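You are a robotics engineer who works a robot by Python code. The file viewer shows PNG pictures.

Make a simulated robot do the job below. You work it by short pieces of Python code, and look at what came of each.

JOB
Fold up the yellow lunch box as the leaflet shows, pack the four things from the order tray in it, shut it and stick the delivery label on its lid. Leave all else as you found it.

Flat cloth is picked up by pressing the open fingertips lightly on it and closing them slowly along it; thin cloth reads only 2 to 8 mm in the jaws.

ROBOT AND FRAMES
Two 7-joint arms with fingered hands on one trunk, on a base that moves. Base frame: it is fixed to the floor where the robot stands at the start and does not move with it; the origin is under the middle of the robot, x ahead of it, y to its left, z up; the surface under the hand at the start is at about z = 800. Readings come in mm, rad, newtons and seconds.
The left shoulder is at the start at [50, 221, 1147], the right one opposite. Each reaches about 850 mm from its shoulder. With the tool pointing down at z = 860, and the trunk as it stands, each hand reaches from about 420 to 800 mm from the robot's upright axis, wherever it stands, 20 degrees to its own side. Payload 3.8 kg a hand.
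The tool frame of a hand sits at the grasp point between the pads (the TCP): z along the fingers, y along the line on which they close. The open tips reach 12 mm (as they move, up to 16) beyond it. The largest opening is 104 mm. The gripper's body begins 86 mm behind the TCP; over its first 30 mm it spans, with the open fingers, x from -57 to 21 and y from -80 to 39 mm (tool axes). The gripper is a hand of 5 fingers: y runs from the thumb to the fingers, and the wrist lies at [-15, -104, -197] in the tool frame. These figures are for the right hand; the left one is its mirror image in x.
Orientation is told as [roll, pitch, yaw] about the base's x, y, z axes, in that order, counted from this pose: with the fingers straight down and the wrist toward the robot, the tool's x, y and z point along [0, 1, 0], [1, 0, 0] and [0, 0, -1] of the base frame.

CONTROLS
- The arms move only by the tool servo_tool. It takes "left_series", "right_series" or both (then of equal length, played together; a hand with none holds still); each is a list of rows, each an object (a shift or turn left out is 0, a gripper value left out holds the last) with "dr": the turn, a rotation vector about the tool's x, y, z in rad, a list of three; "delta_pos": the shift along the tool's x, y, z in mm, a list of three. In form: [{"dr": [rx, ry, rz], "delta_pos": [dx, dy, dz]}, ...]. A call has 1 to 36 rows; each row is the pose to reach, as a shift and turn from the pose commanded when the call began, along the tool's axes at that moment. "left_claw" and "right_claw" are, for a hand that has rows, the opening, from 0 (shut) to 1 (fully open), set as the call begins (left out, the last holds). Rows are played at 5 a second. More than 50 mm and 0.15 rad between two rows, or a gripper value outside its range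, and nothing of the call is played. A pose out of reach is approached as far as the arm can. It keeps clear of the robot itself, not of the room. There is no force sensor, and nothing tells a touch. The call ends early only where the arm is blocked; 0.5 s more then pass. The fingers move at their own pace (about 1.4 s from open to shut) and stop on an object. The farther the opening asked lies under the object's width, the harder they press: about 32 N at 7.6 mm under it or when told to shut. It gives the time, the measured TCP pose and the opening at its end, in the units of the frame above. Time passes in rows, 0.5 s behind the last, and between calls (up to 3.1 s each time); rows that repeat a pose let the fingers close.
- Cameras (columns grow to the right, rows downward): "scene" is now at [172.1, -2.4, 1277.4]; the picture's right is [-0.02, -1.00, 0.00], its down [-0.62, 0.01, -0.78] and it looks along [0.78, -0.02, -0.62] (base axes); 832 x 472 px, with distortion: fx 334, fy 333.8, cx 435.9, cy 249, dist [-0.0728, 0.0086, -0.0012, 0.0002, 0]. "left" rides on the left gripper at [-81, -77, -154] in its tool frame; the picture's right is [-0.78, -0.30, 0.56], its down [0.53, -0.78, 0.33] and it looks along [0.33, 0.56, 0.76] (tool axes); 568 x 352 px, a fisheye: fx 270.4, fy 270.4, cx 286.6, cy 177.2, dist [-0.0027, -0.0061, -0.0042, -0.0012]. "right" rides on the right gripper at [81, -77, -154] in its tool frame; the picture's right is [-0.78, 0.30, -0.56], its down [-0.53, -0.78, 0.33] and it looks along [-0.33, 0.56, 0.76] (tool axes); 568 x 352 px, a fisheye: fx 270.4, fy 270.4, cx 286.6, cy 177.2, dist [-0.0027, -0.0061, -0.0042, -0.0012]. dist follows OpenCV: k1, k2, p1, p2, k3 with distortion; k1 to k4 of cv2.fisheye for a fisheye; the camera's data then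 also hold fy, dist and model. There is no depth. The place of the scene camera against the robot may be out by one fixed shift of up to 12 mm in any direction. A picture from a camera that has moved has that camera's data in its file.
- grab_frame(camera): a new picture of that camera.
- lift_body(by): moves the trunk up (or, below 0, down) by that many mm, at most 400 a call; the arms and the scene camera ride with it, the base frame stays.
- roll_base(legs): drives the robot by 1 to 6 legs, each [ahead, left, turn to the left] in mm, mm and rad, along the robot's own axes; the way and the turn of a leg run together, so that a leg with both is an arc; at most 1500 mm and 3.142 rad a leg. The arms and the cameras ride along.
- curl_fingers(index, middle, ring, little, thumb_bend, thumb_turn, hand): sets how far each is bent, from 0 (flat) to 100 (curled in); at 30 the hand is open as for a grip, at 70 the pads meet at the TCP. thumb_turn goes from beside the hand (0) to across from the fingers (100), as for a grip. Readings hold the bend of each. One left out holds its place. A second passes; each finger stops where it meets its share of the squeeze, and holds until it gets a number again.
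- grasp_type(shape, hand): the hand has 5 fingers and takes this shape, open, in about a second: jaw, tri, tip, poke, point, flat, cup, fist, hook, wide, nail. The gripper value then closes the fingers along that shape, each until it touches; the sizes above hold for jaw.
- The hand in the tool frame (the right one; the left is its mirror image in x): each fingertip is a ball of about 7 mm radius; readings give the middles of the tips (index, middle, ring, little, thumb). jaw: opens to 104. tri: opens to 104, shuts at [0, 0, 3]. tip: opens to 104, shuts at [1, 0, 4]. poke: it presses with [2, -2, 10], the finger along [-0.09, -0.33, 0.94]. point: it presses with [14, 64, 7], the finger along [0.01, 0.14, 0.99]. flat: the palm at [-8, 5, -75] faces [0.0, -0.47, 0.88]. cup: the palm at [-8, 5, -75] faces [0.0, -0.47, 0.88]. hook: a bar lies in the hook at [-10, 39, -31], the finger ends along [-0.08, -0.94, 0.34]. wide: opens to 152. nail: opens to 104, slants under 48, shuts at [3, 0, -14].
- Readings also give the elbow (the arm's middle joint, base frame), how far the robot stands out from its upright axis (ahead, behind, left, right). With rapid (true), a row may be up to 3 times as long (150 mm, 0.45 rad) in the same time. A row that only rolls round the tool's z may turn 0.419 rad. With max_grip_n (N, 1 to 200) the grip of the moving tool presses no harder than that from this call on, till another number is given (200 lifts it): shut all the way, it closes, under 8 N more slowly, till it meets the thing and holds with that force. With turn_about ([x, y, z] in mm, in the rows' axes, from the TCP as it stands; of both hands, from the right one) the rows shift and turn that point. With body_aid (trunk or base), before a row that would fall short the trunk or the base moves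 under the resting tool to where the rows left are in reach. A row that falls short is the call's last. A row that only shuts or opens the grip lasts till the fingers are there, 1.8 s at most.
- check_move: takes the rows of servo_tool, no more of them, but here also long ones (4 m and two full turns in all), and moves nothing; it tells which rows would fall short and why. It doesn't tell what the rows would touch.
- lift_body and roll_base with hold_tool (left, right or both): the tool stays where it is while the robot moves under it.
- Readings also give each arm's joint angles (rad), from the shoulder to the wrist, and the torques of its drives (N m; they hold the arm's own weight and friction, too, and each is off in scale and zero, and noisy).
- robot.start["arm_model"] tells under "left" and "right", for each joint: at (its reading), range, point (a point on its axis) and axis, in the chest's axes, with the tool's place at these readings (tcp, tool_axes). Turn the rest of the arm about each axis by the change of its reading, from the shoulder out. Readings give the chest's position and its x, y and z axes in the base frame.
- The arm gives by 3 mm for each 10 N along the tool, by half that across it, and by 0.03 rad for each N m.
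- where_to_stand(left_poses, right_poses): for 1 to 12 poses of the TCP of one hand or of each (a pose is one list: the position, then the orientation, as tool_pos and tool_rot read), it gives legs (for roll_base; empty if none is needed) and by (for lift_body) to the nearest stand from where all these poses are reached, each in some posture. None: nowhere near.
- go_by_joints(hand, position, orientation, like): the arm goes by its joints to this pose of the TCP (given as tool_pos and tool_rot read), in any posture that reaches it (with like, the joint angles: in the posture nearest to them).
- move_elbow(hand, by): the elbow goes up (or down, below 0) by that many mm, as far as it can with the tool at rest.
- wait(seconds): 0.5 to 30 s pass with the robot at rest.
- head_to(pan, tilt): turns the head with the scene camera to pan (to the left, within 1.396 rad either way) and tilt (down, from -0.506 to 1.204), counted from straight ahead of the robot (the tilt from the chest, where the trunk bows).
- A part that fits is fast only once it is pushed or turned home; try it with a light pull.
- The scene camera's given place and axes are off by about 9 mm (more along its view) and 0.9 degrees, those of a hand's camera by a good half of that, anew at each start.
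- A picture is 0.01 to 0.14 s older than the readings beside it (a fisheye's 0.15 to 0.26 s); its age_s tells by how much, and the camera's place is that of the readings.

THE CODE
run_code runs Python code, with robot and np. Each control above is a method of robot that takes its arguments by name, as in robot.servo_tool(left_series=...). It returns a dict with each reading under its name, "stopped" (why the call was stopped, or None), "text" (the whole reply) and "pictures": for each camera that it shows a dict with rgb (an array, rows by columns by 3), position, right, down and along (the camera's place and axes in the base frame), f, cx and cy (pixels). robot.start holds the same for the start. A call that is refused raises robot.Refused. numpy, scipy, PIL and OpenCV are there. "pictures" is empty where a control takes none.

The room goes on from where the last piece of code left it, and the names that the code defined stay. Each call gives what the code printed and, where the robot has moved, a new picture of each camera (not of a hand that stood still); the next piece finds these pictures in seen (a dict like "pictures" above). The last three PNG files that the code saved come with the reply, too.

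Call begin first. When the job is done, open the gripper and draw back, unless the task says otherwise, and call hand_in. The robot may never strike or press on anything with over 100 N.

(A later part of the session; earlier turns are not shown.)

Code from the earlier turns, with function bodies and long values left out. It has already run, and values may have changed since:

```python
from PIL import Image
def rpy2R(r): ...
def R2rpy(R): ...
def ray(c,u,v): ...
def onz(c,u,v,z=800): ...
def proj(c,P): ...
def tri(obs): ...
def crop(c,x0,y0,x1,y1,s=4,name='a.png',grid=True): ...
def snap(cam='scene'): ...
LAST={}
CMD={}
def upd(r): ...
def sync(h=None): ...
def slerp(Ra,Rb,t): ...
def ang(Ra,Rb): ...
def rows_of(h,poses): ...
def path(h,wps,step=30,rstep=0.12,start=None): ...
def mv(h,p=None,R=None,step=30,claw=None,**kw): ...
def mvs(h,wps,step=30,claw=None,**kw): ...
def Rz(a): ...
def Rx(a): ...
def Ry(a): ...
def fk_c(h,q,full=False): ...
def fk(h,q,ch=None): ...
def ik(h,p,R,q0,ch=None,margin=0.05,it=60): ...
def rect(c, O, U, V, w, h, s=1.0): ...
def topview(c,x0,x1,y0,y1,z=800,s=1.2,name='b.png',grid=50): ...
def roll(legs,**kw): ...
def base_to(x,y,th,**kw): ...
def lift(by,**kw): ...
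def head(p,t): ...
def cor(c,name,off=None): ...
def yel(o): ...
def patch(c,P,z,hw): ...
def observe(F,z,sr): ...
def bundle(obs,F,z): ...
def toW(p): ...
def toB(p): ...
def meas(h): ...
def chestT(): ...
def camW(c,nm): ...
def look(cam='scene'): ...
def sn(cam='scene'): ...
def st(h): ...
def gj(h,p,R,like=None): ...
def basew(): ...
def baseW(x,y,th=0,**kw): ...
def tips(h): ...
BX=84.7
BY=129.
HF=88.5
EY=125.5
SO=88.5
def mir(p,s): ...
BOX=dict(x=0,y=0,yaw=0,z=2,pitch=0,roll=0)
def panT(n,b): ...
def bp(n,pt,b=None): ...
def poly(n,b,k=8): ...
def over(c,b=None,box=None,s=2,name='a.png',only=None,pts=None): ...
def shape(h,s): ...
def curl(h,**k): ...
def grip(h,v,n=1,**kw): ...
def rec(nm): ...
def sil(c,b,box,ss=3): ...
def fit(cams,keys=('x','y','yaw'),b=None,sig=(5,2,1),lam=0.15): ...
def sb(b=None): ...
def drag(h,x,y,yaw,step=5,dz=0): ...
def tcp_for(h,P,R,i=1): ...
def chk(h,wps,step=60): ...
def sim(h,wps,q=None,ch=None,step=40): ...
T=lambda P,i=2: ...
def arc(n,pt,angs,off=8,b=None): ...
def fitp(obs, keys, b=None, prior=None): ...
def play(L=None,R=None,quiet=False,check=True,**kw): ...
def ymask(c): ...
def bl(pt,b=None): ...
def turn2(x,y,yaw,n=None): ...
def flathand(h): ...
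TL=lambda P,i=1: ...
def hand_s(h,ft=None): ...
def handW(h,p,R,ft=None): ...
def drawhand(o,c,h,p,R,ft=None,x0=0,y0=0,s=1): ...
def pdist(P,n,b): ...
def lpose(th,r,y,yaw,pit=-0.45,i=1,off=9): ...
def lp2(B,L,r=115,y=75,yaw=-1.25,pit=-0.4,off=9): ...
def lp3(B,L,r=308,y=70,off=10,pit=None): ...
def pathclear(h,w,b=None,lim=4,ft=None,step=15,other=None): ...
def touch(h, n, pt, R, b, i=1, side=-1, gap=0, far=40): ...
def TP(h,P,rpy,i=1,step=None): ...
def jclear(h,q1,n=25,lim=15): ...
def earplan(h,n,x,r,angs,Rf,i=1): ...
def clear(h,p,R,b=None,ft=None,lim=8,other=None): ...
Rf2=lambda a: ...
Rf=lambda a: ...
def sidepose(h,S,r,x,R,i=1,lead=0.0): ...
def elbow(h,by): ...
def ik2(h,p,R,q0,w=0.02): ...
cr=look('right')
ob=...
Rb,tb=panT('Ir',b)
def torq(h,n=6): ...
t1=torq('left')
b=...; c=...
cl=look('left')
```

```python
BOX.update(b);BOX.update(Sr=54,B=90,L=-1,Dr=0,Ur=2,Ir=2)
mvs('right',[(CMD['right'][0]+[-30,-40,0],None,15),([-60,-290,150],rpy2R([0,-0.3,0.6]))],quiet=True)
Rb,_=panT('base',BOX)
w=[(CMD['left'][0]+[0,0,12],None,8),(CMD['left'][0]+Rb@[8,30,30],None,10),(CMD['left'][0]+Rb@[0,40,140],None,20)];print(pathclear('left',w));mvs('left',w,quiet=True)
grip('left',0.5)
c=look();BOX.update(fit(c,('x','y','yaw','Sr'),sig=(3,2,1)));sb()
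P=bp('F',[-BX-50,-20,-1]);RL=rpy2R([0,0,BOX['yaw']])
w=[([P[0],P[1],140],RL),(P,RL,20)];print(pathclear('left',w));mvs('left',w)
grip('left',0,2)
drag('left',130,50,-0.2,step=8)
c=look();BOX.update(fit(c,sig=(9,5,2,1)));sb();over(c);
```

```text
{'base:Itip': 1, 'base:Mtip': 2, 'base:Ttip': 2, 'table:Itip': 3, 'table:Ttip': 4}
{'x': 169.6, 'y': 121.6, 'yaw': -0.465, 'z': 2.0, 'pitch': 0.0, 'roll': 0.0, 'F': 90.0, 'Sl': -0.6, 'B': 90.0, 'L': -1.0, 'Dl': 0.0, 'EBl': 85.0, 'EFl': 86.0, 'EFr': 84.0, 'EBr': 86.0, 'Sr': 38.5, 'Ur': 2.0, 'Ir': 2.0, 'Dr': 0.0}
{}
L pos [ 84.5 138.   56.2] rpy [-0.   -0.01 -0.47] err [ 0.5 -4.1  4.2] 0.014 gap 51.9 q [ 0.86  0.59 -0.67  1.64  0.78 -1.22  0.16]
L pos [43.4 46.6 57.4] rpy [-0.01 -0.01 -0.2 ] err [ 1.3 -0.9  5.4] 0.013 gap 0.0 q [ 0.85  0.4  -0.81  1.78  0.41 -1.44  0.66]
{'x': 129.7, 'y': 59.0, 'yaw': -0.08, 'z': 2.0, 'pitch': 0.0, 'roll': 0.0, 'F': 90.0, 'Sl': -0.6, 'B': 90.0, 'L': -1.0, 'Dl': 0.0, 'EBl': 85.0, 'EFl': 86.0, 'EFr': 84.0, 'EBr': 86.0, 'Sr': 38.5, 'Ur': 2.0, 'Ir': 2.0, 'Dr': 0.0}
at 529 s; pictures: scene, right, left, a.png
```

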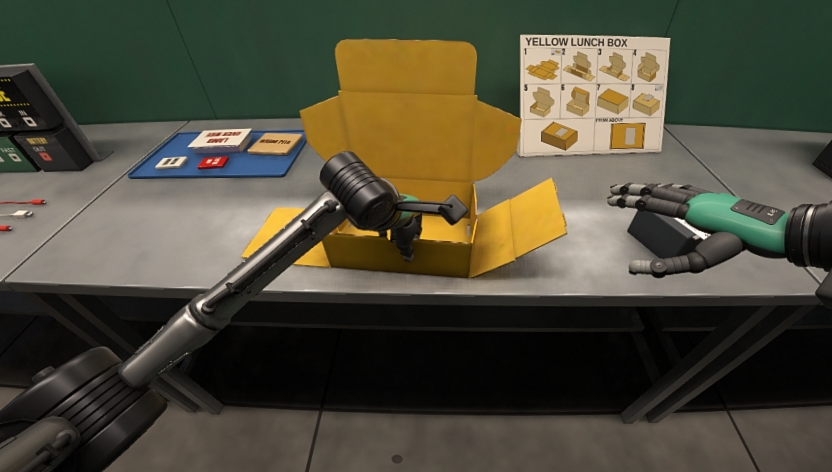

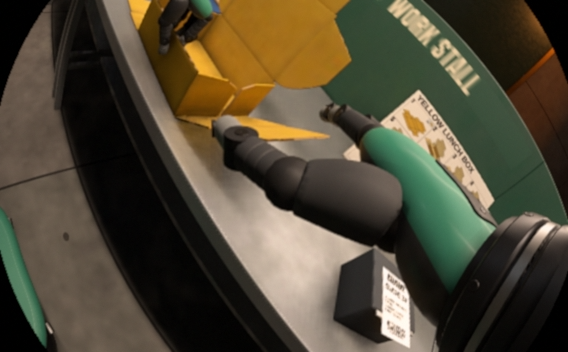

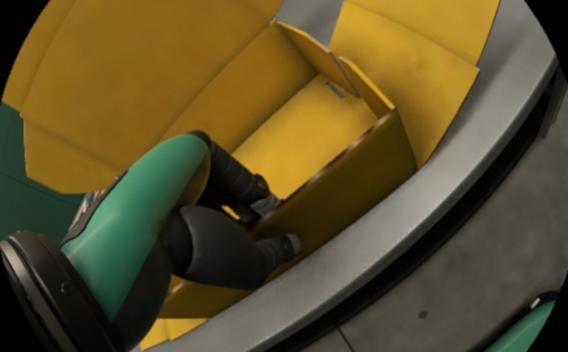

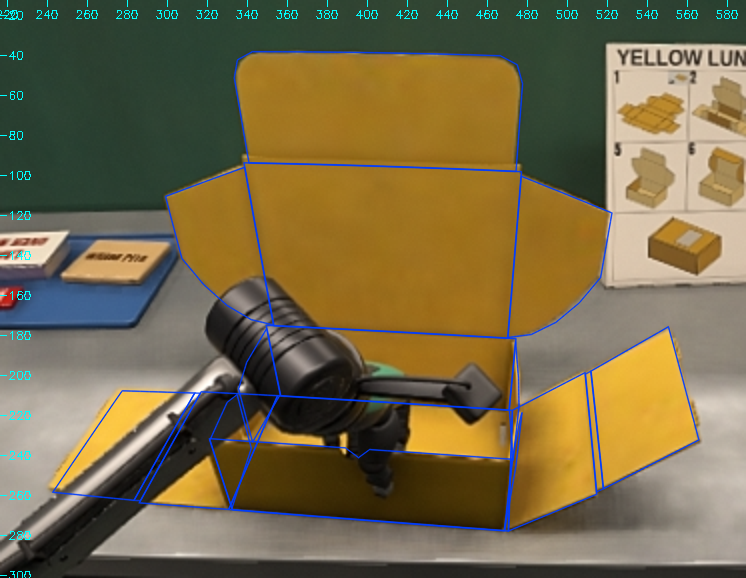

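```python
drag('left',108,-15,0.3,step=8)
grip('left',0.5,2)
mvs('left',[(CMD['left'][0]+[0,0,110],None,20),([-40,300,170],rpy2R([0,-0.2,-0.5]))],quiet=True)
c=look();BOX.update(fit(c,('x','y','yaw','Sr','B'),sig=(9,5,2,1)));sb();over(c);
shape('right','jaw');curl('right',index=14,middle=11,ring=16,little=30,thumb_turn=0,thumb_bend=30);upd(robot.wait(seconds=0.5));print(LAST['right_fingertips'])
for yw in(0.3,0.6,0.9,1.2):
  for pit in(0.1,0):
    RR=rpy2R([0,pit,BOX['yaw']+yw]);p=tcp_for('right',bl([25,0,7]),RR,1)
    print(yw,pit,{k:v for k,v in clear('right',p,RR,lim=8).items() if not k.startswith(('base','table'))},(np.array(LAST['right_fingertips'])@RR.T+p)[:,2])
```

```text
L pos [ 29.7 -61.6  58.2] rpy [-0.01 -0.01  0.17] err [-1.2 -3.4  6.2] 0.014 gap 0.0 q [ 0.92  0.02 -0.95  1.55  0.06 -1.68  1.08]
{'x': 101.8, 'y': -14.3, 'yaw': 0.289, 'z': 2.0, 'pitch': 0.0, 'roll': 0.0, 'F': 90.0, 'Sl': -0.6, 'B': 89.9, 'L': -1.0, 'Dl': 0.0, 'EBl': 85.0, 'EFl': 86.0, 'EFr': 84.0, 'EBr': 86.0, 'Sr': 37.3, 'Ur': 2.0, 'Ir': 2.0, 'Dr': 0.0}
[[8.4, 80.9, -8.6], [-11.2, 90.0, -6.7], [-28.5, 79.0, -8.7], [-42.8, 58.5, -19.5], [84.3, -50.5, -32.8]]
0.3 0.1 {'F:T': 1} [11.799  9.    12.088 24.881 48.996]
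0.3 0 {'F:T': 0, 'F:palm': 1} [10.9  9.  11.  21.8 35.1]
0.6 0.1 {'F:T': -4} [11.799  9.    12.088 24.881 48.996]
0.6 0 {'F:T': -8, 'F:palm': 6} [10.9  9.  11.  21.8 35.1]
0.9 0.1 {'F:T': -11} [11.799  9.    12.088 24.881 48.996]
0.9 0 {'F:T': -17} [10.9  9.  11.  21.8 35.1]
1.2 0.1 {'F:T': -11} [11.799  9.    12.088 24.881 48.996]
1.2 0 {'F:T': -10, 'EFr:T': 3} [10.9  9.  11.  21.8 35.1]
at 541 s; pictures: scene, right, left, a.png
```

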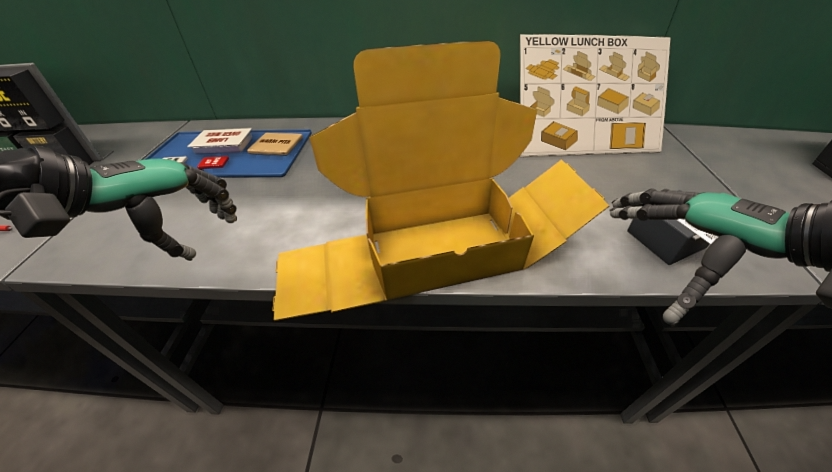

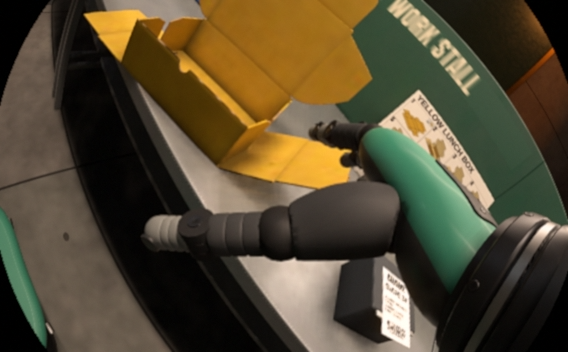

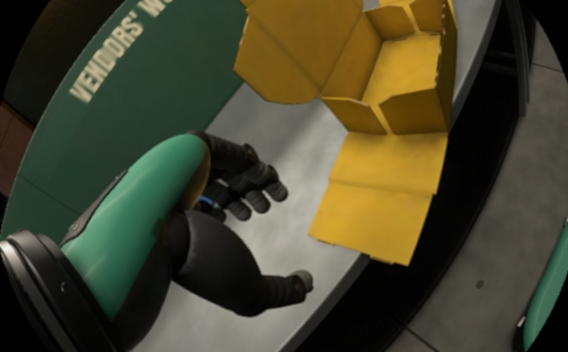

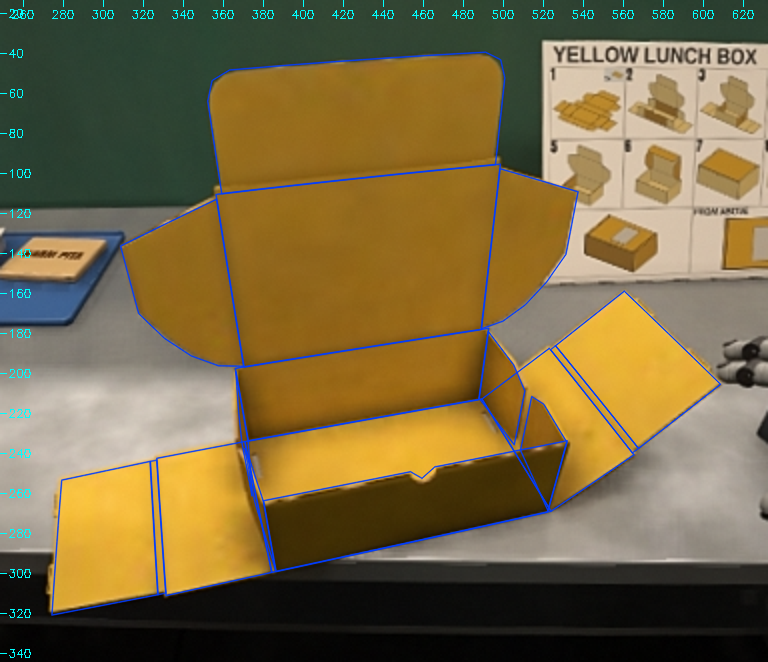

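```python
curl('right',index=12,middle=7,ring=12,little=20,thumb_turn=100,thumb_bend=0);upd(robot.wait(seconds=0.7));print(LAST['right_fingertips'])
def holdopt(h,pts,yws,pits,bs):
  for pt in pts:
    for yw in yws:
      for pit in pits:
        RR=rpy2R([0,pit,BOX['yaw']+yw]);p=tcp_for(h,bl([*pt,5]),RR,1);o={}
        for b_ in bs:
            for k,v in clear(h,p,RR,{**BOX,**b_},lim=8).items():
                if not k.startswith(('base','table')): o[k]=min(v,o.get(k,99))
        print(pt,yw,pit,o,(np.array(LAST[h+'_fingertips'])@RR.T+p)[:,2].round())
holdopt('right',[(35,-40),(50,-40)],[0,0.3],[0.12,0.22],[dict(Sl=90,Ul=45,Il=20),dict(Sl=90,Ul=55,Il=35)])
```

```text
[[8.4, 80.9, -8.6], [-11.4, 97.5, -11.1], [-30.2, 83.6, -11.4], [-45.6, 64.2, -23.1], [1.7, -78.0, -7.8]]
(35, -40) 0 0.12 {'F:T': -3} [ 7.  7.  9. 23. 25.]
(35, -40) 0 0.22 {'F:T': -1} [ 8.  7. 10. 26. 42.]
(35, -40) 0.3 0.12 {'F:T': -4} [ 7.  7.  9. 23. 25.]
(35, -40) 0.3 0.22 {'F:T': -1} [ 8.  7. 10. 26. 42.]
(50, -40) 0 0.12 {'F:T': -13} [ 7.  7.  9. 23. 25.]
(50, -40) 0 0.22 {'F:T': -8} [ 8.  7. 10. 26. 42.]
(50, -40) 0.3 0.12 {'F:T': -14} [ 7.  7.  9. 23. 25.]
(50, -40) 0.3 0.22 {'F:T': -9} [ 8.  7. 10. 26. 42.]
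at 543 s; pictures: scene, right
```

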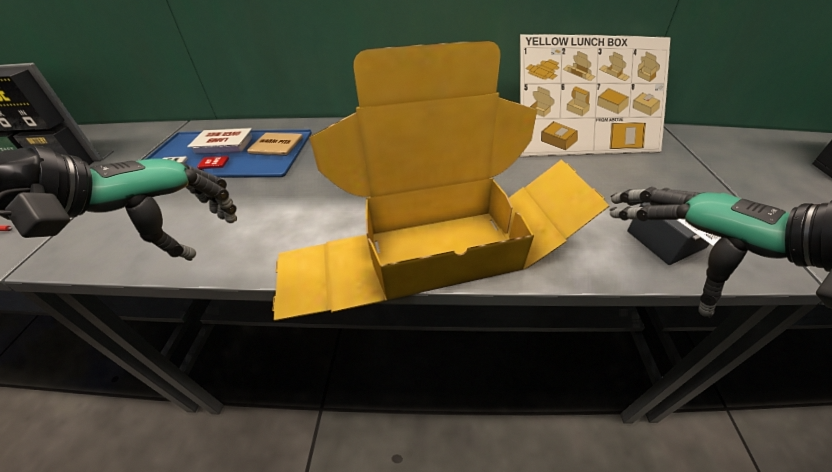

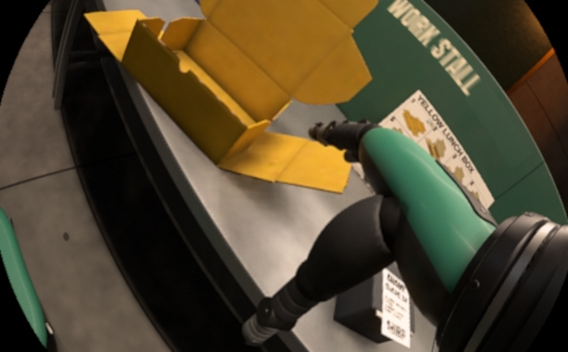

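```python
holdopt('right',[(15,-40),(22,-40)],[0.1],[0.15,0.2],[dict(Sl=90,Ul=45,Il=20),dict(Sl=90,Ul=55,Il=35)])
RRh=rpy2R([0,0.17,BOX['yaw']+0.1]);pR=tcp_for('right',bl([18,-40,7]),RRh,1)
w=[([-80,-200,200],rpy2R([0,0,0.5])),(pR+[-15,0,150],RRh),(pR+[0,0,8],RRh,20)];print(pathclear('right',w),chk('right',w))
mvs('right',w);print(tips('right')[:,2],LAST['right_joint torques'])
for dz in(2,-3,-7):
    mv('right',pR+[0,0,dz],RRh);print(tips('right')[:,2],LAST['right_joint torques'])
```

```text
(15, -40) 0.1 0.15 {'F:palm': 5} [ 7.  7.  9. 24. 30.]
(15, -40) 0.1 0.2 {} [ 8.  7. 10. 25. 39.]
(22, -40) 0.1 0.15 {'F:T': 7} [ 7.  7.  9. 24. 30.]
(22, -40) 0.1 0.2 {} [ 8.  7. 10. 25. 39.]
{} every row is in reach [13 rows]
R pos [ 34.9 -74.9  22.4] rpy [-0.    0.17  0.39] err [-0.5 -0.8 -0.2] 0.004 gap 144.7 q [ 0.95  0.5  -0.9   1.66  0.71 -1.38  0.45]
[17.54  16.573 19.299 34.194 43.507] [13.04, 0.14, 5.44, 5.6, -0.17, 0.69, 0.02]
R pos [ 35.7 -75.6  16.9] rpy [-0.    0.17  0.39] err [ 0.3 -1.5  0.3] 0.004 gap 144.6 q [ 0.94  0.5  -0.91  1.65  0.7  -1.37  0.45]
[12.04  11.073 13.799 28.694 38.007] [13.14, -0.16, 5.64, 5.73, -0.16, 0.71, -0.02]
R pos [ 36.3 -74.1  13.6] rpy [-0.01  0.16  0.39] err [0.8 0.  2. ] 0.009 gap 145.5 q [ 0.93  0.5  -0.91  1.65  0.69 -1.35  0.45]
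[10.05   8.886 11.431 26.2   33.946] [11.14, -0.11, 4.42, 5.19, -0.05, 0.6, 0.01]
R pos [ 36.8 -73.3  11.4] rpy [-0.    0.15  0.39] err [1.3 0.8 3.8] 0.017 gap 146.7 q [ 0.92  0.5  -0.91  1.65  0.69 -1.34  0.45]
[ 8.716  7.575  9.956 24.491 31.845] [9.31, 0.73, 3.26, 3.69, 0.09, 0.26, 0.01]
at 549 s; pictures: scene, right
```

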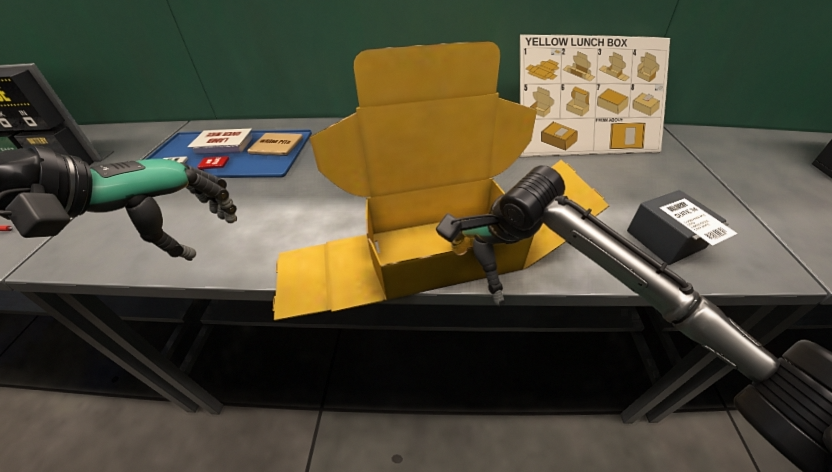

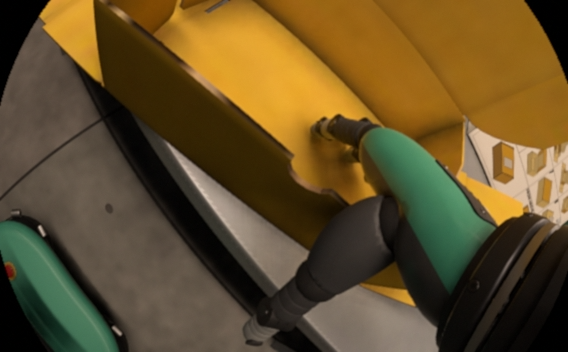

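```python
mv('right',pR+[0,0,-14],RRh,step=4);print(tips('right')[:,2],LAST['right_joint torques'])
flathand('left');curl('left',thumb_turn=25,thumb_bend=75)
planL=[(0,150,-55,-0.7,0),(10,150,-55,-0.7,4),(25,148,-48,-0.8,10),(45,145,-30,-0.85,13),(65,140,-15,-0.9,13),(80,138,-10,-0.95,13),(90,135,-10,-0.95,14)]
SP=[sidepose('left',S,r,x,rpy2R([0,-0.4,yw]),1,ld)[:2] for S,r,x,yw,ld in planL]
p0=SP[0][0]+[-55,70,110]
o=ik2('left',p0,SP[0][1],[-0.6,0.8,0.2,2.1,1.7,-0.6,-1.0]);print(p0,o,jclear('left',o[0]))
gj('left',p0,SP[0][1],o[0])
w=[(SP[0][0]+[-55,70,-30],SP[0][1]),(SP[0][0]+[0,0,-30],SP[0][1],20)]
print(pathclear('left',w),chk('left',w+SP))
mvs('left',w)
mvs('left',SP[:4],step=8)
c=look();b=fit(c,('x','y','yaw','Sl'),b={**BOX,'Sl':45,'Ul':6,'Il':6},sig=(5,3,2,1));sb(b);over(c,b);
```

```text
R pos [ 36.7 -74.3   8.1] rpy [-0.01  0.13  0.39] err [ 1.3 -0.2  7.5] 0.037 gap 144.3 q [ 0.91  0.51 -0.91  1.65  0.67 -1.32  0.46]
[ 9.415  8.071  8.711 22.687 23.94 ] [7.68, 0.83, 1.8, 2.73, 0.33, -0.29, -0.11]
[-161.327  357.519   44.275] (array([-0.734,  0.715,  0.741,  2.126,  1.852, -0.927, -1.093]), np.float64(0.1), np.float64(0.0), array([-609.,  427.,  196.])) ({}, array([199., 182., 165., 149., 133., 117., 102.,  87.,  73.]))
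L pos [-160.6  358.6   44.2] rpy [-0.  -0.4 -0.7] err [ 0.7  1.1 -0.1] 0.001 gap 90.0 q [-0.69  0.67  0.73  2.12  1.81 -0.97 -1.09]
{} every row is in reach [15 rows]
L pos [-106.3  285.7  -95.2] rpy [-0.  -0.4 -0.7] err [-0.  -1.8  0.5] 0.003 gap 90.3 q [-0.35  0.61  0.18  1.83  1.6  -0.74 -1.22]
L pos [-58.7 259.6  49.4] rpy [-0.   -0.4  -0.85] err [1.3 1.4 0.8] 0.005 gap 90.0 q [-0.14  0.88  0.19  2.01  1.61 -0.89 -0.84]
{'x': 107.6, 'y': -12.0, 'yaw': 0.288, 'z': 2.0, 'pitch': 0.0, 'roll': 0.0, 'F': 90.0, 'Sl': 46.0, 'B': 89.9, 'L': -1.0, 'Dl': 0.0, 'EBl': 85.0, 'EFl': 86.0, 'EFr': 84.0, 'EBr': 86.0, 'Sr': 37.3, 'Ur': 2.0, 'Ir': 2.0, 'Dr': 0.0, 'Ul': 6.0, 'Il': 6.0}
at 564 s; pictures: scene, right, left, a.png
```

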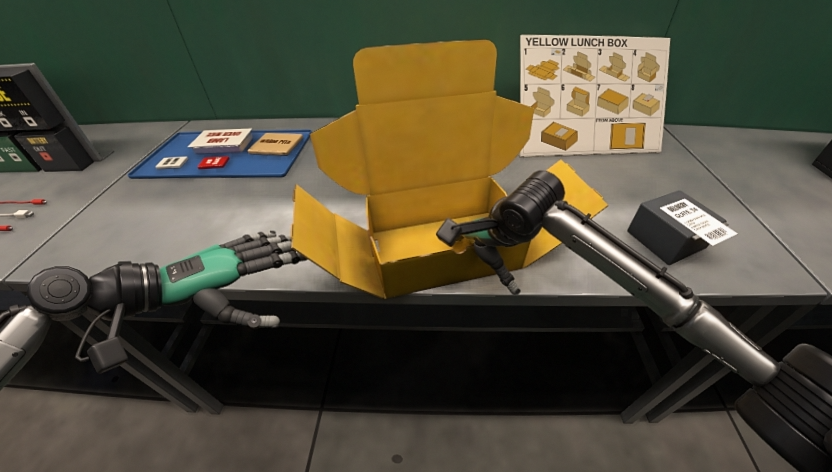

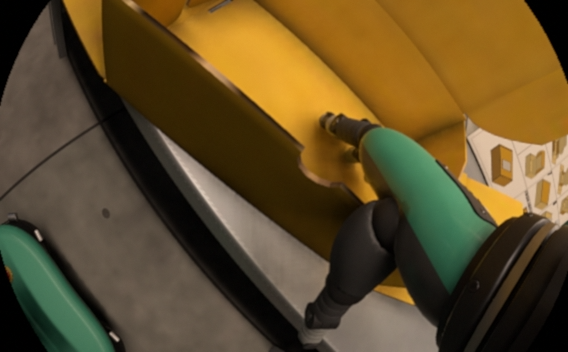

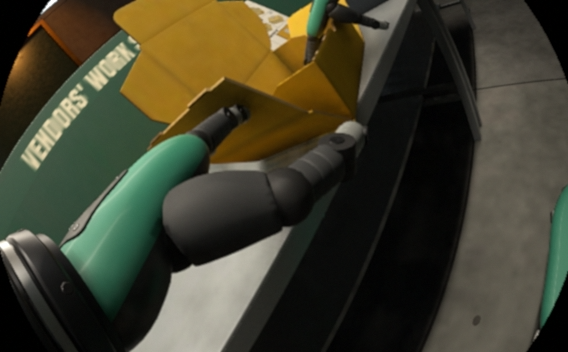

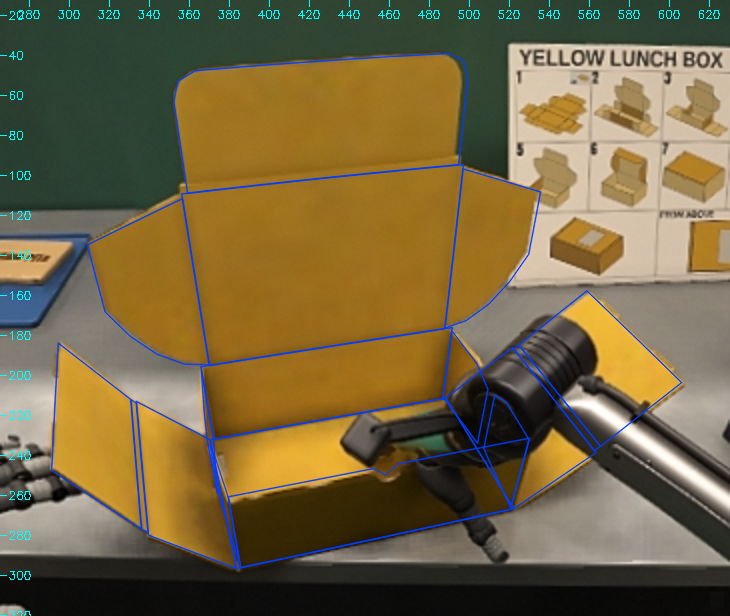

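```python
BOX.update(b);print(LAST['right_fingertips'],LAST['right_bend'])
SP=[sidepose('left',S,r,x,rpy2R([0,-0.4,yw]),1,ld)[:2] for S,r,x,yw,ld in planL[4:]]
mvs('left',SP[:1],step=7)
c=look();b=fit(c,('x','y','yaw','Sl','B'),b={**BOX,'Sl':64},sig=(5,3,2,1));sb(b)
if np.hypot(b['x']-BOX['x'],b['y']-BOX['y'])<6:
    mvs('left',SP[1:],step=7)
    c=look();b=fit(c,('x','y','yaw','Sl','B'),b={**b,'Sl':88},sig=(5,3,2,1));sb(b)
over(c,b,s=3);
```

```text
[[7.2, 90.5, -17.6], [-12.7, 96.9, -11.7], [-31.2, 83.9, -11.6], [-45.6, 64.2, -23.1], [-34.2, -69.0, -12.2]] [4.0, 6.0, 12.0, 20.0, 14.0, 100.0]
L pos [-23.3 226.   70.3] rpy [-0.  -0.4 -0.9] err [ 1.1 -0.7  0.5] 0.005 gap 91.6 q [ 0.12  0.89 -0.02  1.95  1.56 -0.92 -0.75]
{'x': 105.4, 'y': -13.7, 'yaw': 0.289, 'z': 2.0, 'pitch': 0.0, 'roll': 0.0, 'F': 90.0, 'Sl': 64.7, 'B': 87.7, 'L': -1.0, 'Dl': 0.0, 'EBl': 85.0, 'EFl': 86.0, 'EFr': 84.0, 'EBr': 86.0, 'Sr': 37.3, 'Ur': 2.0, 'Ir': 2.0, 'Dr': 0.0, 'Ul': 6.0, 'Il': 6.0}
L pos [  1.2 174.4  79.2] rpy [-0.   -0.4  -0.95] err [0.6 0.1 2. ] 0.003 gap 89.6 q [ 0.34  0.81 -0.21  1.9   1.46 -0.96 -0.67]
{'x': 105.7, 'y': -14.3, 'yaw': 0.292, 'z': 2.0, 'pitch': 0.0, 'roll': 0.0, 'F': 90.0, 'Sl': 90.5, 'B': 87.7, 'L': -1.0, 'Dl': 0.0, 'EBl': 85.0, 'EFl': 86.0, 'EFr': 84.0, 'EBr': 86.0, 'Sr': 37.3, 'Ur': 2.0, 'Ir': 2.0, 'Dr': 0.0, 'Ul': 6.0, 'Il': 6.0}
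at 569 s; pictures: scene, left, a.png
```

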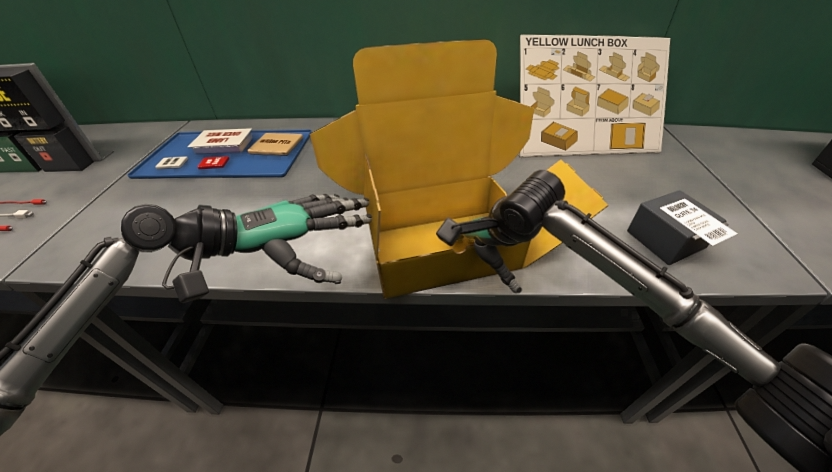

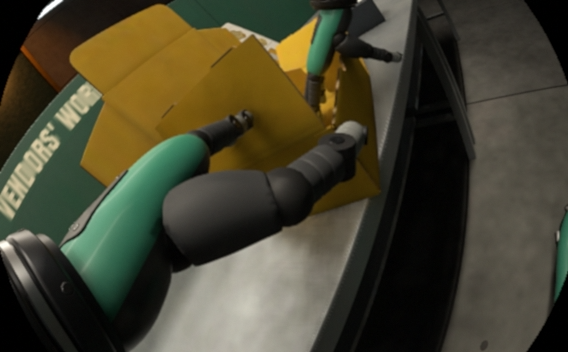

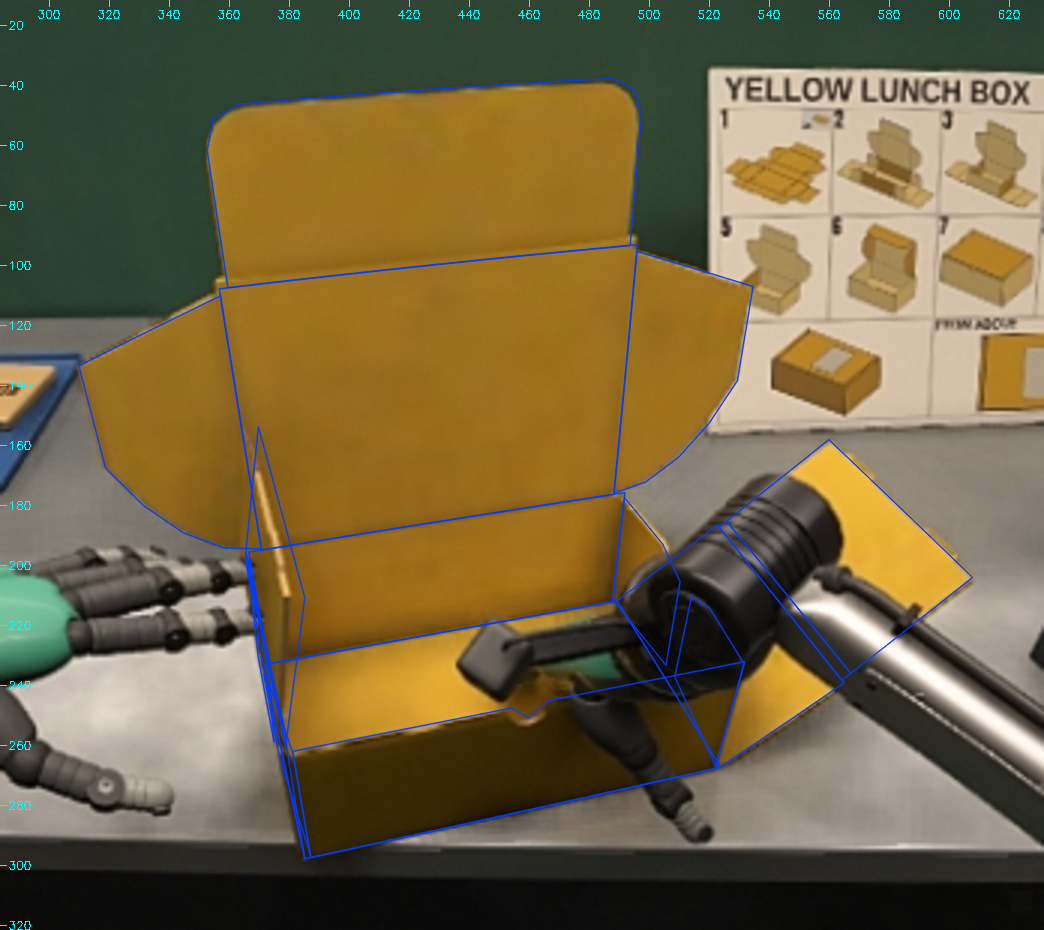

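```python
BOX.update(x=b['x'],y=b['y'],yaw=b['yaw'],B=88)
mvs('left',[sidepose('left',S,140,-12,rpy2R([0,-0.4,-1.0]),1,ld)[:2] for S,ld in[(78,8),(66,4),(50,0)]],step=12,quiet=True)
shape('left','jaw');curl('left',index=22,middle=23,ring=22,little=20,thumb_bend=66);upd(robot.wait(seconds=0.5))
print(LAST['left_fingertips'],LAST['left_bend'])
c=look();b=fit(c,('x','y','yaw','Sl','Il'),b={**BOX,'Sl':55,'Ul':2,'Il':2},sig=(5,3,2,1));sb(b)
def rollpose(h,phi,r,pit,S=90,x=-3):
    s='l' if h=='left' else 'r';sg=1 if s=='l' else -1
    U=min(phi*0.52,90);b={**BOX,'S'+s:S,'U'+s:U,'I'+s:phi-U}
    R=rpy2R([0,pit,BOX['yaw']-sg*np.pi/2]);p,R,nm=touch(h,'I'+s,(x,sg*(224+r)),R,b,1)
    return p,R,b,nm
def uz(h,p,R,i):
    Rb,tb=panT('base',BOX);q=(p+R@np.array(LAST[h+'_fingertips'][i])-tb)@Rb;return np.array([BY-abs(q[1]),q[2]+2]).round()
for S,phi,r,pit in[(55,4,55,-0.9),(72,10,55,-0.9),(90,15,55,-0.9),(90,35,55,-0.88),(90,50,55,-0.83),(90,70,58,-0.62),(90,90,60,-0.42),(90,110,65,-0.2),(90,125,70,-0.1)]:
    p,R,bb,nm=rollpose('left',phi,r,pit,S);print(S,phi,nm,uz('left',p,R,1),uz('left',p,R,4),{k:v for k,v in clear('left',p,R,bb,lim=5,other=('right',*meas('right'))).items() if not k.startswith('Il')})
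```

```text
[[-7.7, 70.2, -1.6], [11.2, 70.8, 2.1], [27.5, 71.0, -4.1], [45.8, 64.4, -24.0], [-6.0, -14.4, 3.8]] [23.0, 23.0, 22.0, 20.0, 67.0, 97.0]
{'x': 105.3, 'y': -13.0, 'yaw': 0.285, 'z': 2.0, 'pitch': 0.0, 'roll': 0.0, 'F': 90.0, 'Sl': 52.6, 'B': 88.0, 'L': -1.0, 'Dl': 0.0, 'EBl': 85.0, 'EFl': 86.0, 'EFr': 84.0, 'EBr': 86.0, 'Sr': 37.3, 'Ur': 2.0, 'Ir': 2.0, 'Dr': 0.0, 'Ul': 2.0, 'Il': 1.4}
55 4 Mtip [-90. 122.] [-142.   55.] {}
72 10 Mtip [-45. 146.] [-96.  78.] {}
90 15 Mtip [  6. 152.] [-45.  85.] {}
90 35 Mtip [ 26. 147.] [-27.  80.] {}
90 50 Mtip [ 39. 139.] [-17.  75.] {}
90 70 Mtip [ 55. 124.] [-13.  73.] {'EFl:Ttip': 3, 'Sl:Ttip': 4}
90 90 Mtip [ 65. 103.] [-12.  67.] {'EFl:Ttip': 2, 'Sl:Ttip': 3}
90 110 Mtip [69. 80.] [-14.  61.] {'EFl:Ttip': 3, 'Sl:Ttip': 4}
90 125 T [87. 87.] [ 2. 76.] {'EFl:T': -2, 'EFl:Ttip': -4, 'Sl:T': -9, 'Sl:Ttip': -5, 'Ul:T': -6}
at 574 s; pictures: scene, left
```

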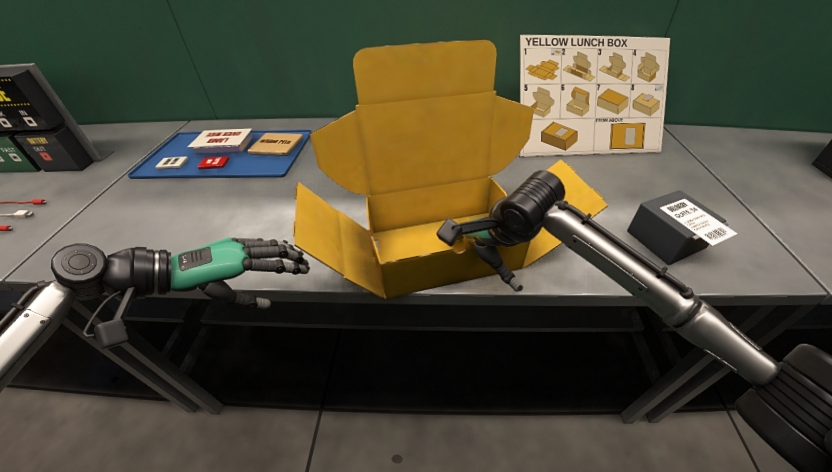

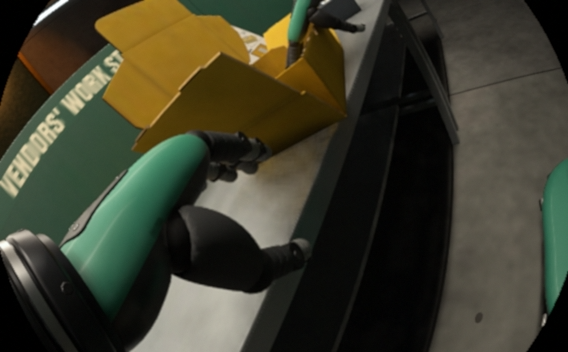

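```python
BOX.update(b)
RP=[rollpose('left',phi,r,pit,S)[:2] for S,phi,r,pit in[(53,4,55,-0.8),(72,10,55,-0.85),(90,15,55,-0.88),(90,35,55,-0.88),(90,50,55,-0.83),(90,70,59,-0.62),(90,90,62,-0.42)]]
Rb,_=panT('base',BOX)
w=[(RP[0][0]+Rb@[0,20,-10],RP[0][1],15)]
print(pathclear('left',w),chk('left',w+RP),sim('left',w+RP[:1]),sim('left',w+RP[:4]))
mvs('left',w,quiet=True)
mvs('left',RP[:5],step=7)
c=look();b=fit(c,('x','y','yaw','Il'),b={**BOX,'Sl':90,'Ul':26,'Il':24},sig=(3,2,1));sb(b);over(c,b,s=3,box=[260,130,560,320]);
```

```text
{} every row is in reach [11 rows] (np.float64(0.0), np.float64(0.48), array([ 0.49,  0.57,  0.03,  1.26,  1.95, -1.5 , -1.46]), array([-351.,  377.,  126.])) (np.float64(0.0), np.float64(0.48), array([ 0.56,  0.36, -0.06,  1.34,  1.84, -1.33, -1.38]), array([-325.,  321.,  108.]))
L pos [ 54.1 116.5  88.8] rpy [ 0.01 -0.84 -1.29] err [1.5 0.3 1.4] 0.012 gap 69.2 q [ 0.59  0.45 -0.22  1.34  1.93 -1.22 -1.39]
{'x': 105.9, 'y': -14.2, 'yaw': 0.294, 'z': 2.0, 'pitch': 0.0, 'roll': 0.0, 'F': 90.0, 'Sl': 90.0, 'B': 88.0, 'L': -1.0, 'Dl': 0.0, 'EBl': 85.0, 'EFl': 86.0, 'EFr': 84.0, 'EBr': 86.0, 'Sr': 37.3, 'Ur': 2.0, 'Ir': 2.0, 'Dr': 0.0, 'Ul': 26.0, 'Il': 24.0}
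at 582 s; pictures: scene, left, a.png
```

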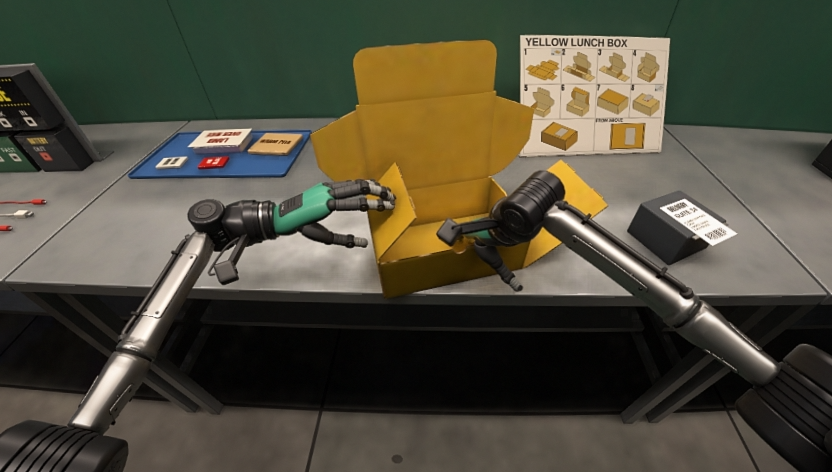

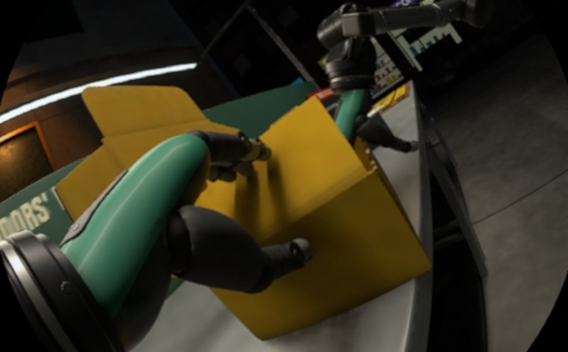

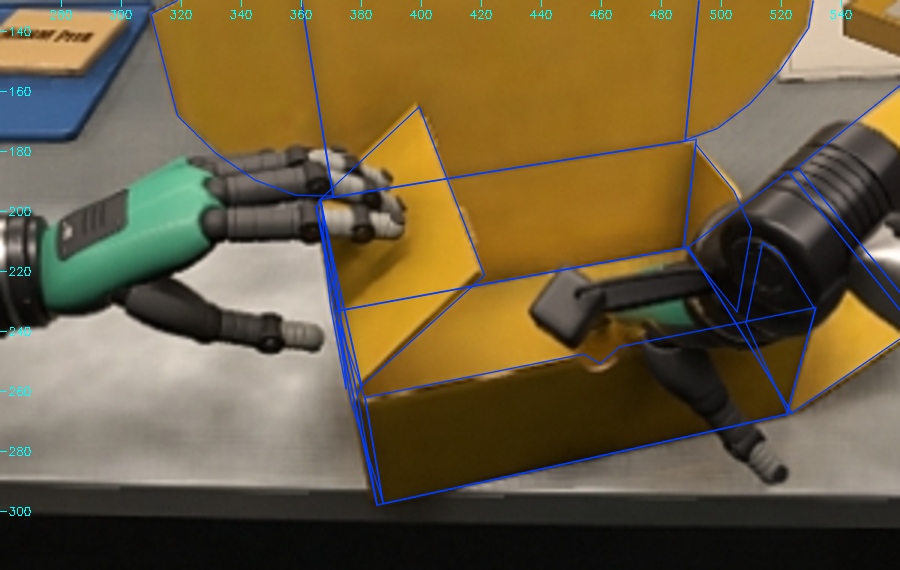

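```python
BOX.update(x=b['x'],y=b['y'],yaw=b['yaw'])
def thumbpose(h,u,z,pit,x=-18):
    sg=1 if h=='left' else -1;R=rpy2R([0,pit,BOX['yaw']-sg*np.pi/2]);return tcp_for(h,bl([x,sg*(BY-u),z-2]),R,4),R
W2=[thumbpose('left',*a) for a in[(-12,73,-0.62),(-10,67,-0.42),(-9,60,-0.2),(-9,52,-0.08)]]
for p,R in W2: print(uz('left',p,R,1),uz('left',p,R,4),clear('left',p,R,{**BOX,'Sl':90,'Ul':60,'Il':60},lim=3,other=('right',*meas('right'))))
mvs('left',W2,step=6)
c=look();over(c,{**BOX,'Sl':90,'Ul':65,'Il':62},s=3,box=[260,130,560,320]);print(LAST['left_fingertips'])
```

```text
[ 58. 124.] [-12.  73.] {'EFl:Ttip': 1, 'Sl:Ttip': 2}
[ 69. 103.] [-10.  67.] {'EFl:Ttip': -1, 'Sl:Ttip': 1}
[76. 78.] [-9. 60.] {'EFl:T': 2, 'EFl:Ttip': -2, 'Sl:T': 3, 'Sl:Ttip': 0}
[77. 60.] [-9. 52.] {'EFl:T': 0, 'EFl:Ttip': -2, 'Sl:T': 1, 'Sl:Ttip': 0, 'Il:Itip': 0, 'Il:Mtip': -3, 'Il:Rtip': 3}
L pos [ 60.3 100.7  58. ] rpy [-0.   -0.08 -1.28] err [ 1.1 -0.3  0.7] 0.003 gap 61.3 q [ 0.96  0.52 -0.68  1.4   1.36 -1.3  -0.8 ]
[[-7.0, 62.0, 1.3], [15.5, 64.7, 2.3], [29.0, 70.6, -4.1], [45.8, 64.4, -24.0], [-6.7, -15.2, 1.9]]
at 585 s; pictures: scene, left, a.png
```

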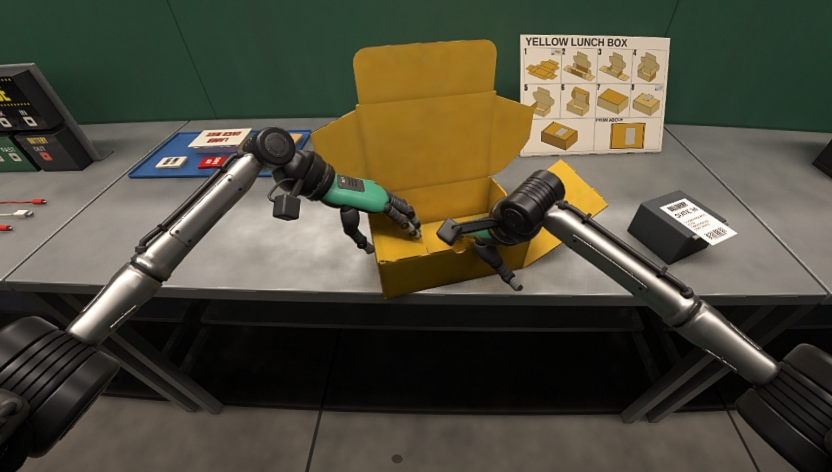

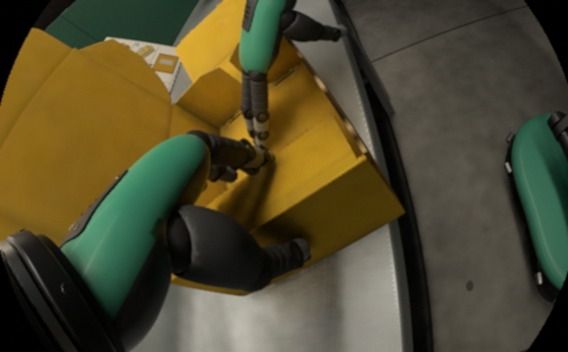

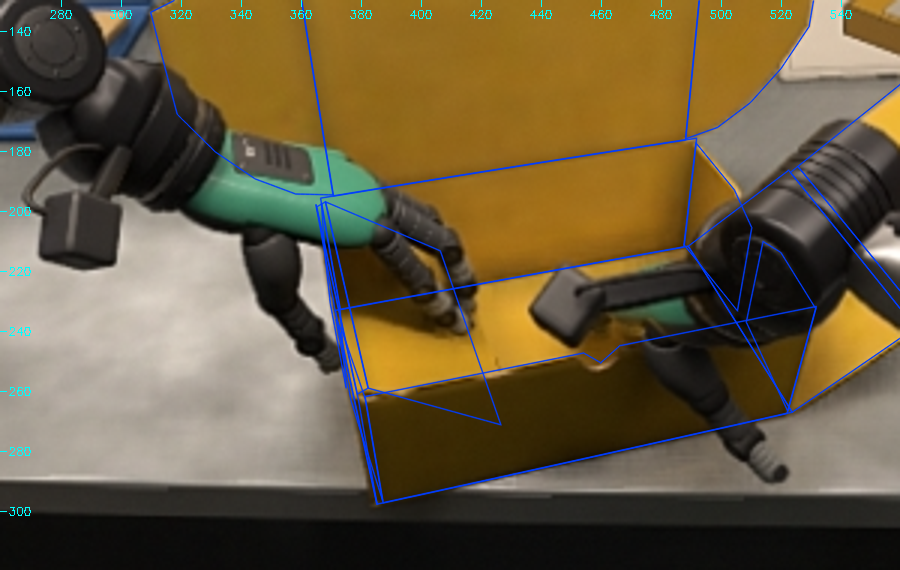

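```python
def cf(h,v): 
    curl(h,index=v,middle=v,ring=v,little=min(v,40));print(v,LAST[h+'_bend'],[uz(h,*meas(h),i).tolist() for i in(0,1,2,4)])
cf('left',40)
mvs('left',[thumbpose('left',-9,38,0)],step=5)
cf('left',52)
mvs('left',[thumbpose('left',-9,26,0)],step=5)
cr=look('right');Image.fromarray(cr['rgb']).save('b.png')
cf('left',60)
c=look();over(c,{**BOX,'Sl':90,'Ul':88,'Il':85},s=4,box=[320,160,480,320],only=[]);
```

```text
40 [28.0, 45.0, 39.0, 40.0, 69.0, 98.0] [[65.0, 62.0], [43.0, 57.0], [50.0, 62.0], [-8.0, 54.0]]
L pos [ 57.7 105.9  45.8] rpy [ 0.01 -0.01 -1.28] err [0.3 3.1 3.6] 0.008 gap 55.3 q [ 0.97  0.52 -0.72  1.39  1.3  -1.32 -0.77]
52 [42.0, 46.0, 51.0, 40.0, 67.0, 100.0] [[45.0, 35.0], [42.0, 39.0], [36.0, 40.0], [-11.0, 38.0]]
L pos [54.7 99.1 30.4] rpy [ 0.    0.   -1.28] err [-0.7 -0.7  0.9] 0.002 gap 30.7 q [ 0.95  0.51 -0.73  1.38  1.29 -1.3  -0.78]
60 [59.0, 59.0, 61.0, 40.0, 67.0, 100.0] [[27.0, 26.0], [27.0, 25.0], [25.0, 30.0], [-7.0, 27.0]]
at 591 s; pictures: scene, left, b.png, a.png
```

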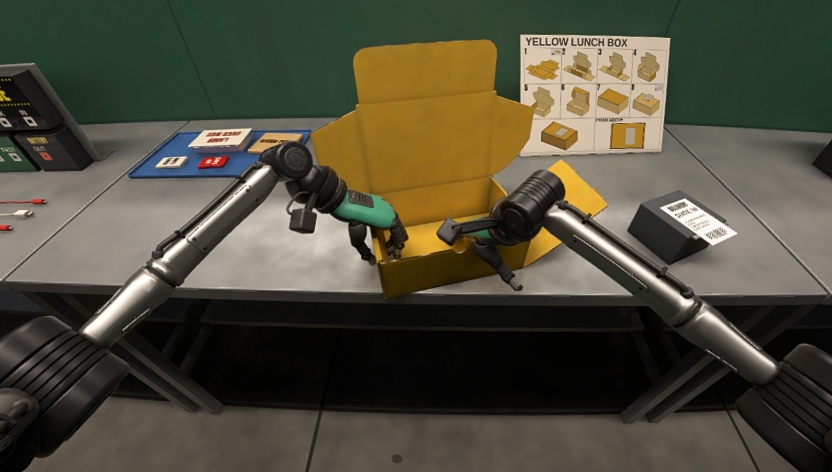

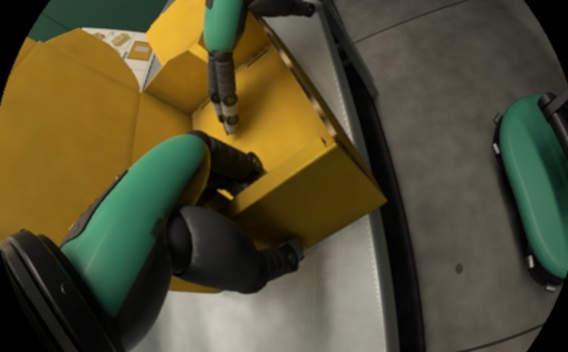

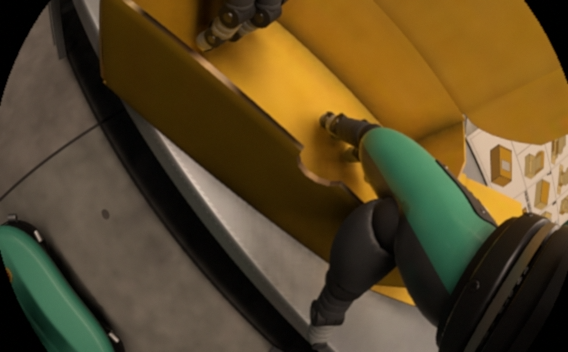

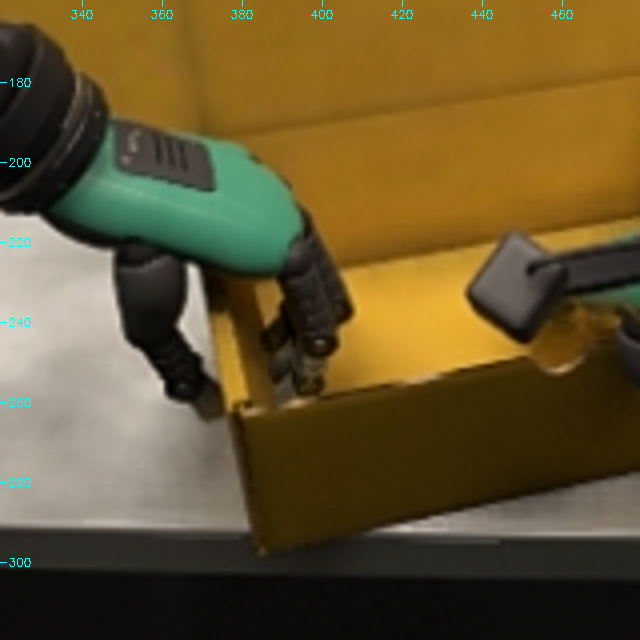

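```python
cf('left',66);cf('left',72);cf('left',76)
c=look();over(c,{**BOX,'Sl':90,'Ul':88,'Il':85},s=4,box=[320,160,480,320],only=[]);print(st('left'))
```

```text
66 [62.0, 61.0, 64.0, 40.0, 67.0, 100.0] [[23.0, 27.0], [24.0, 27.0], [22.0, 33.0], [-9.0, 29.0]]
72 [70.0, 70.0, 70.0, 40.0, 65.0, 100.0] [[13.0, 28.0], [13.0, 28.0], [13.0, 32.0], [-11.0, 27.0]]
76 [72.0, 72.0, 72.0, 40.0, 64.0, 100.0] [[8.0, 32.0], [7.0, 31.0], [8.0, 36.0], [-11.0, 28.0]]
L pos [55.2 99.5 30.8] rpy [ 0.    0.01 -1.29] err [-0.3 -0.3  1.3] 0.011 gap 5.0 q [ 0.96  0.5  -0.74  1.38  1.29 -1.31 -0.79]
at 595 s; pictures: scene, left, a.png
```

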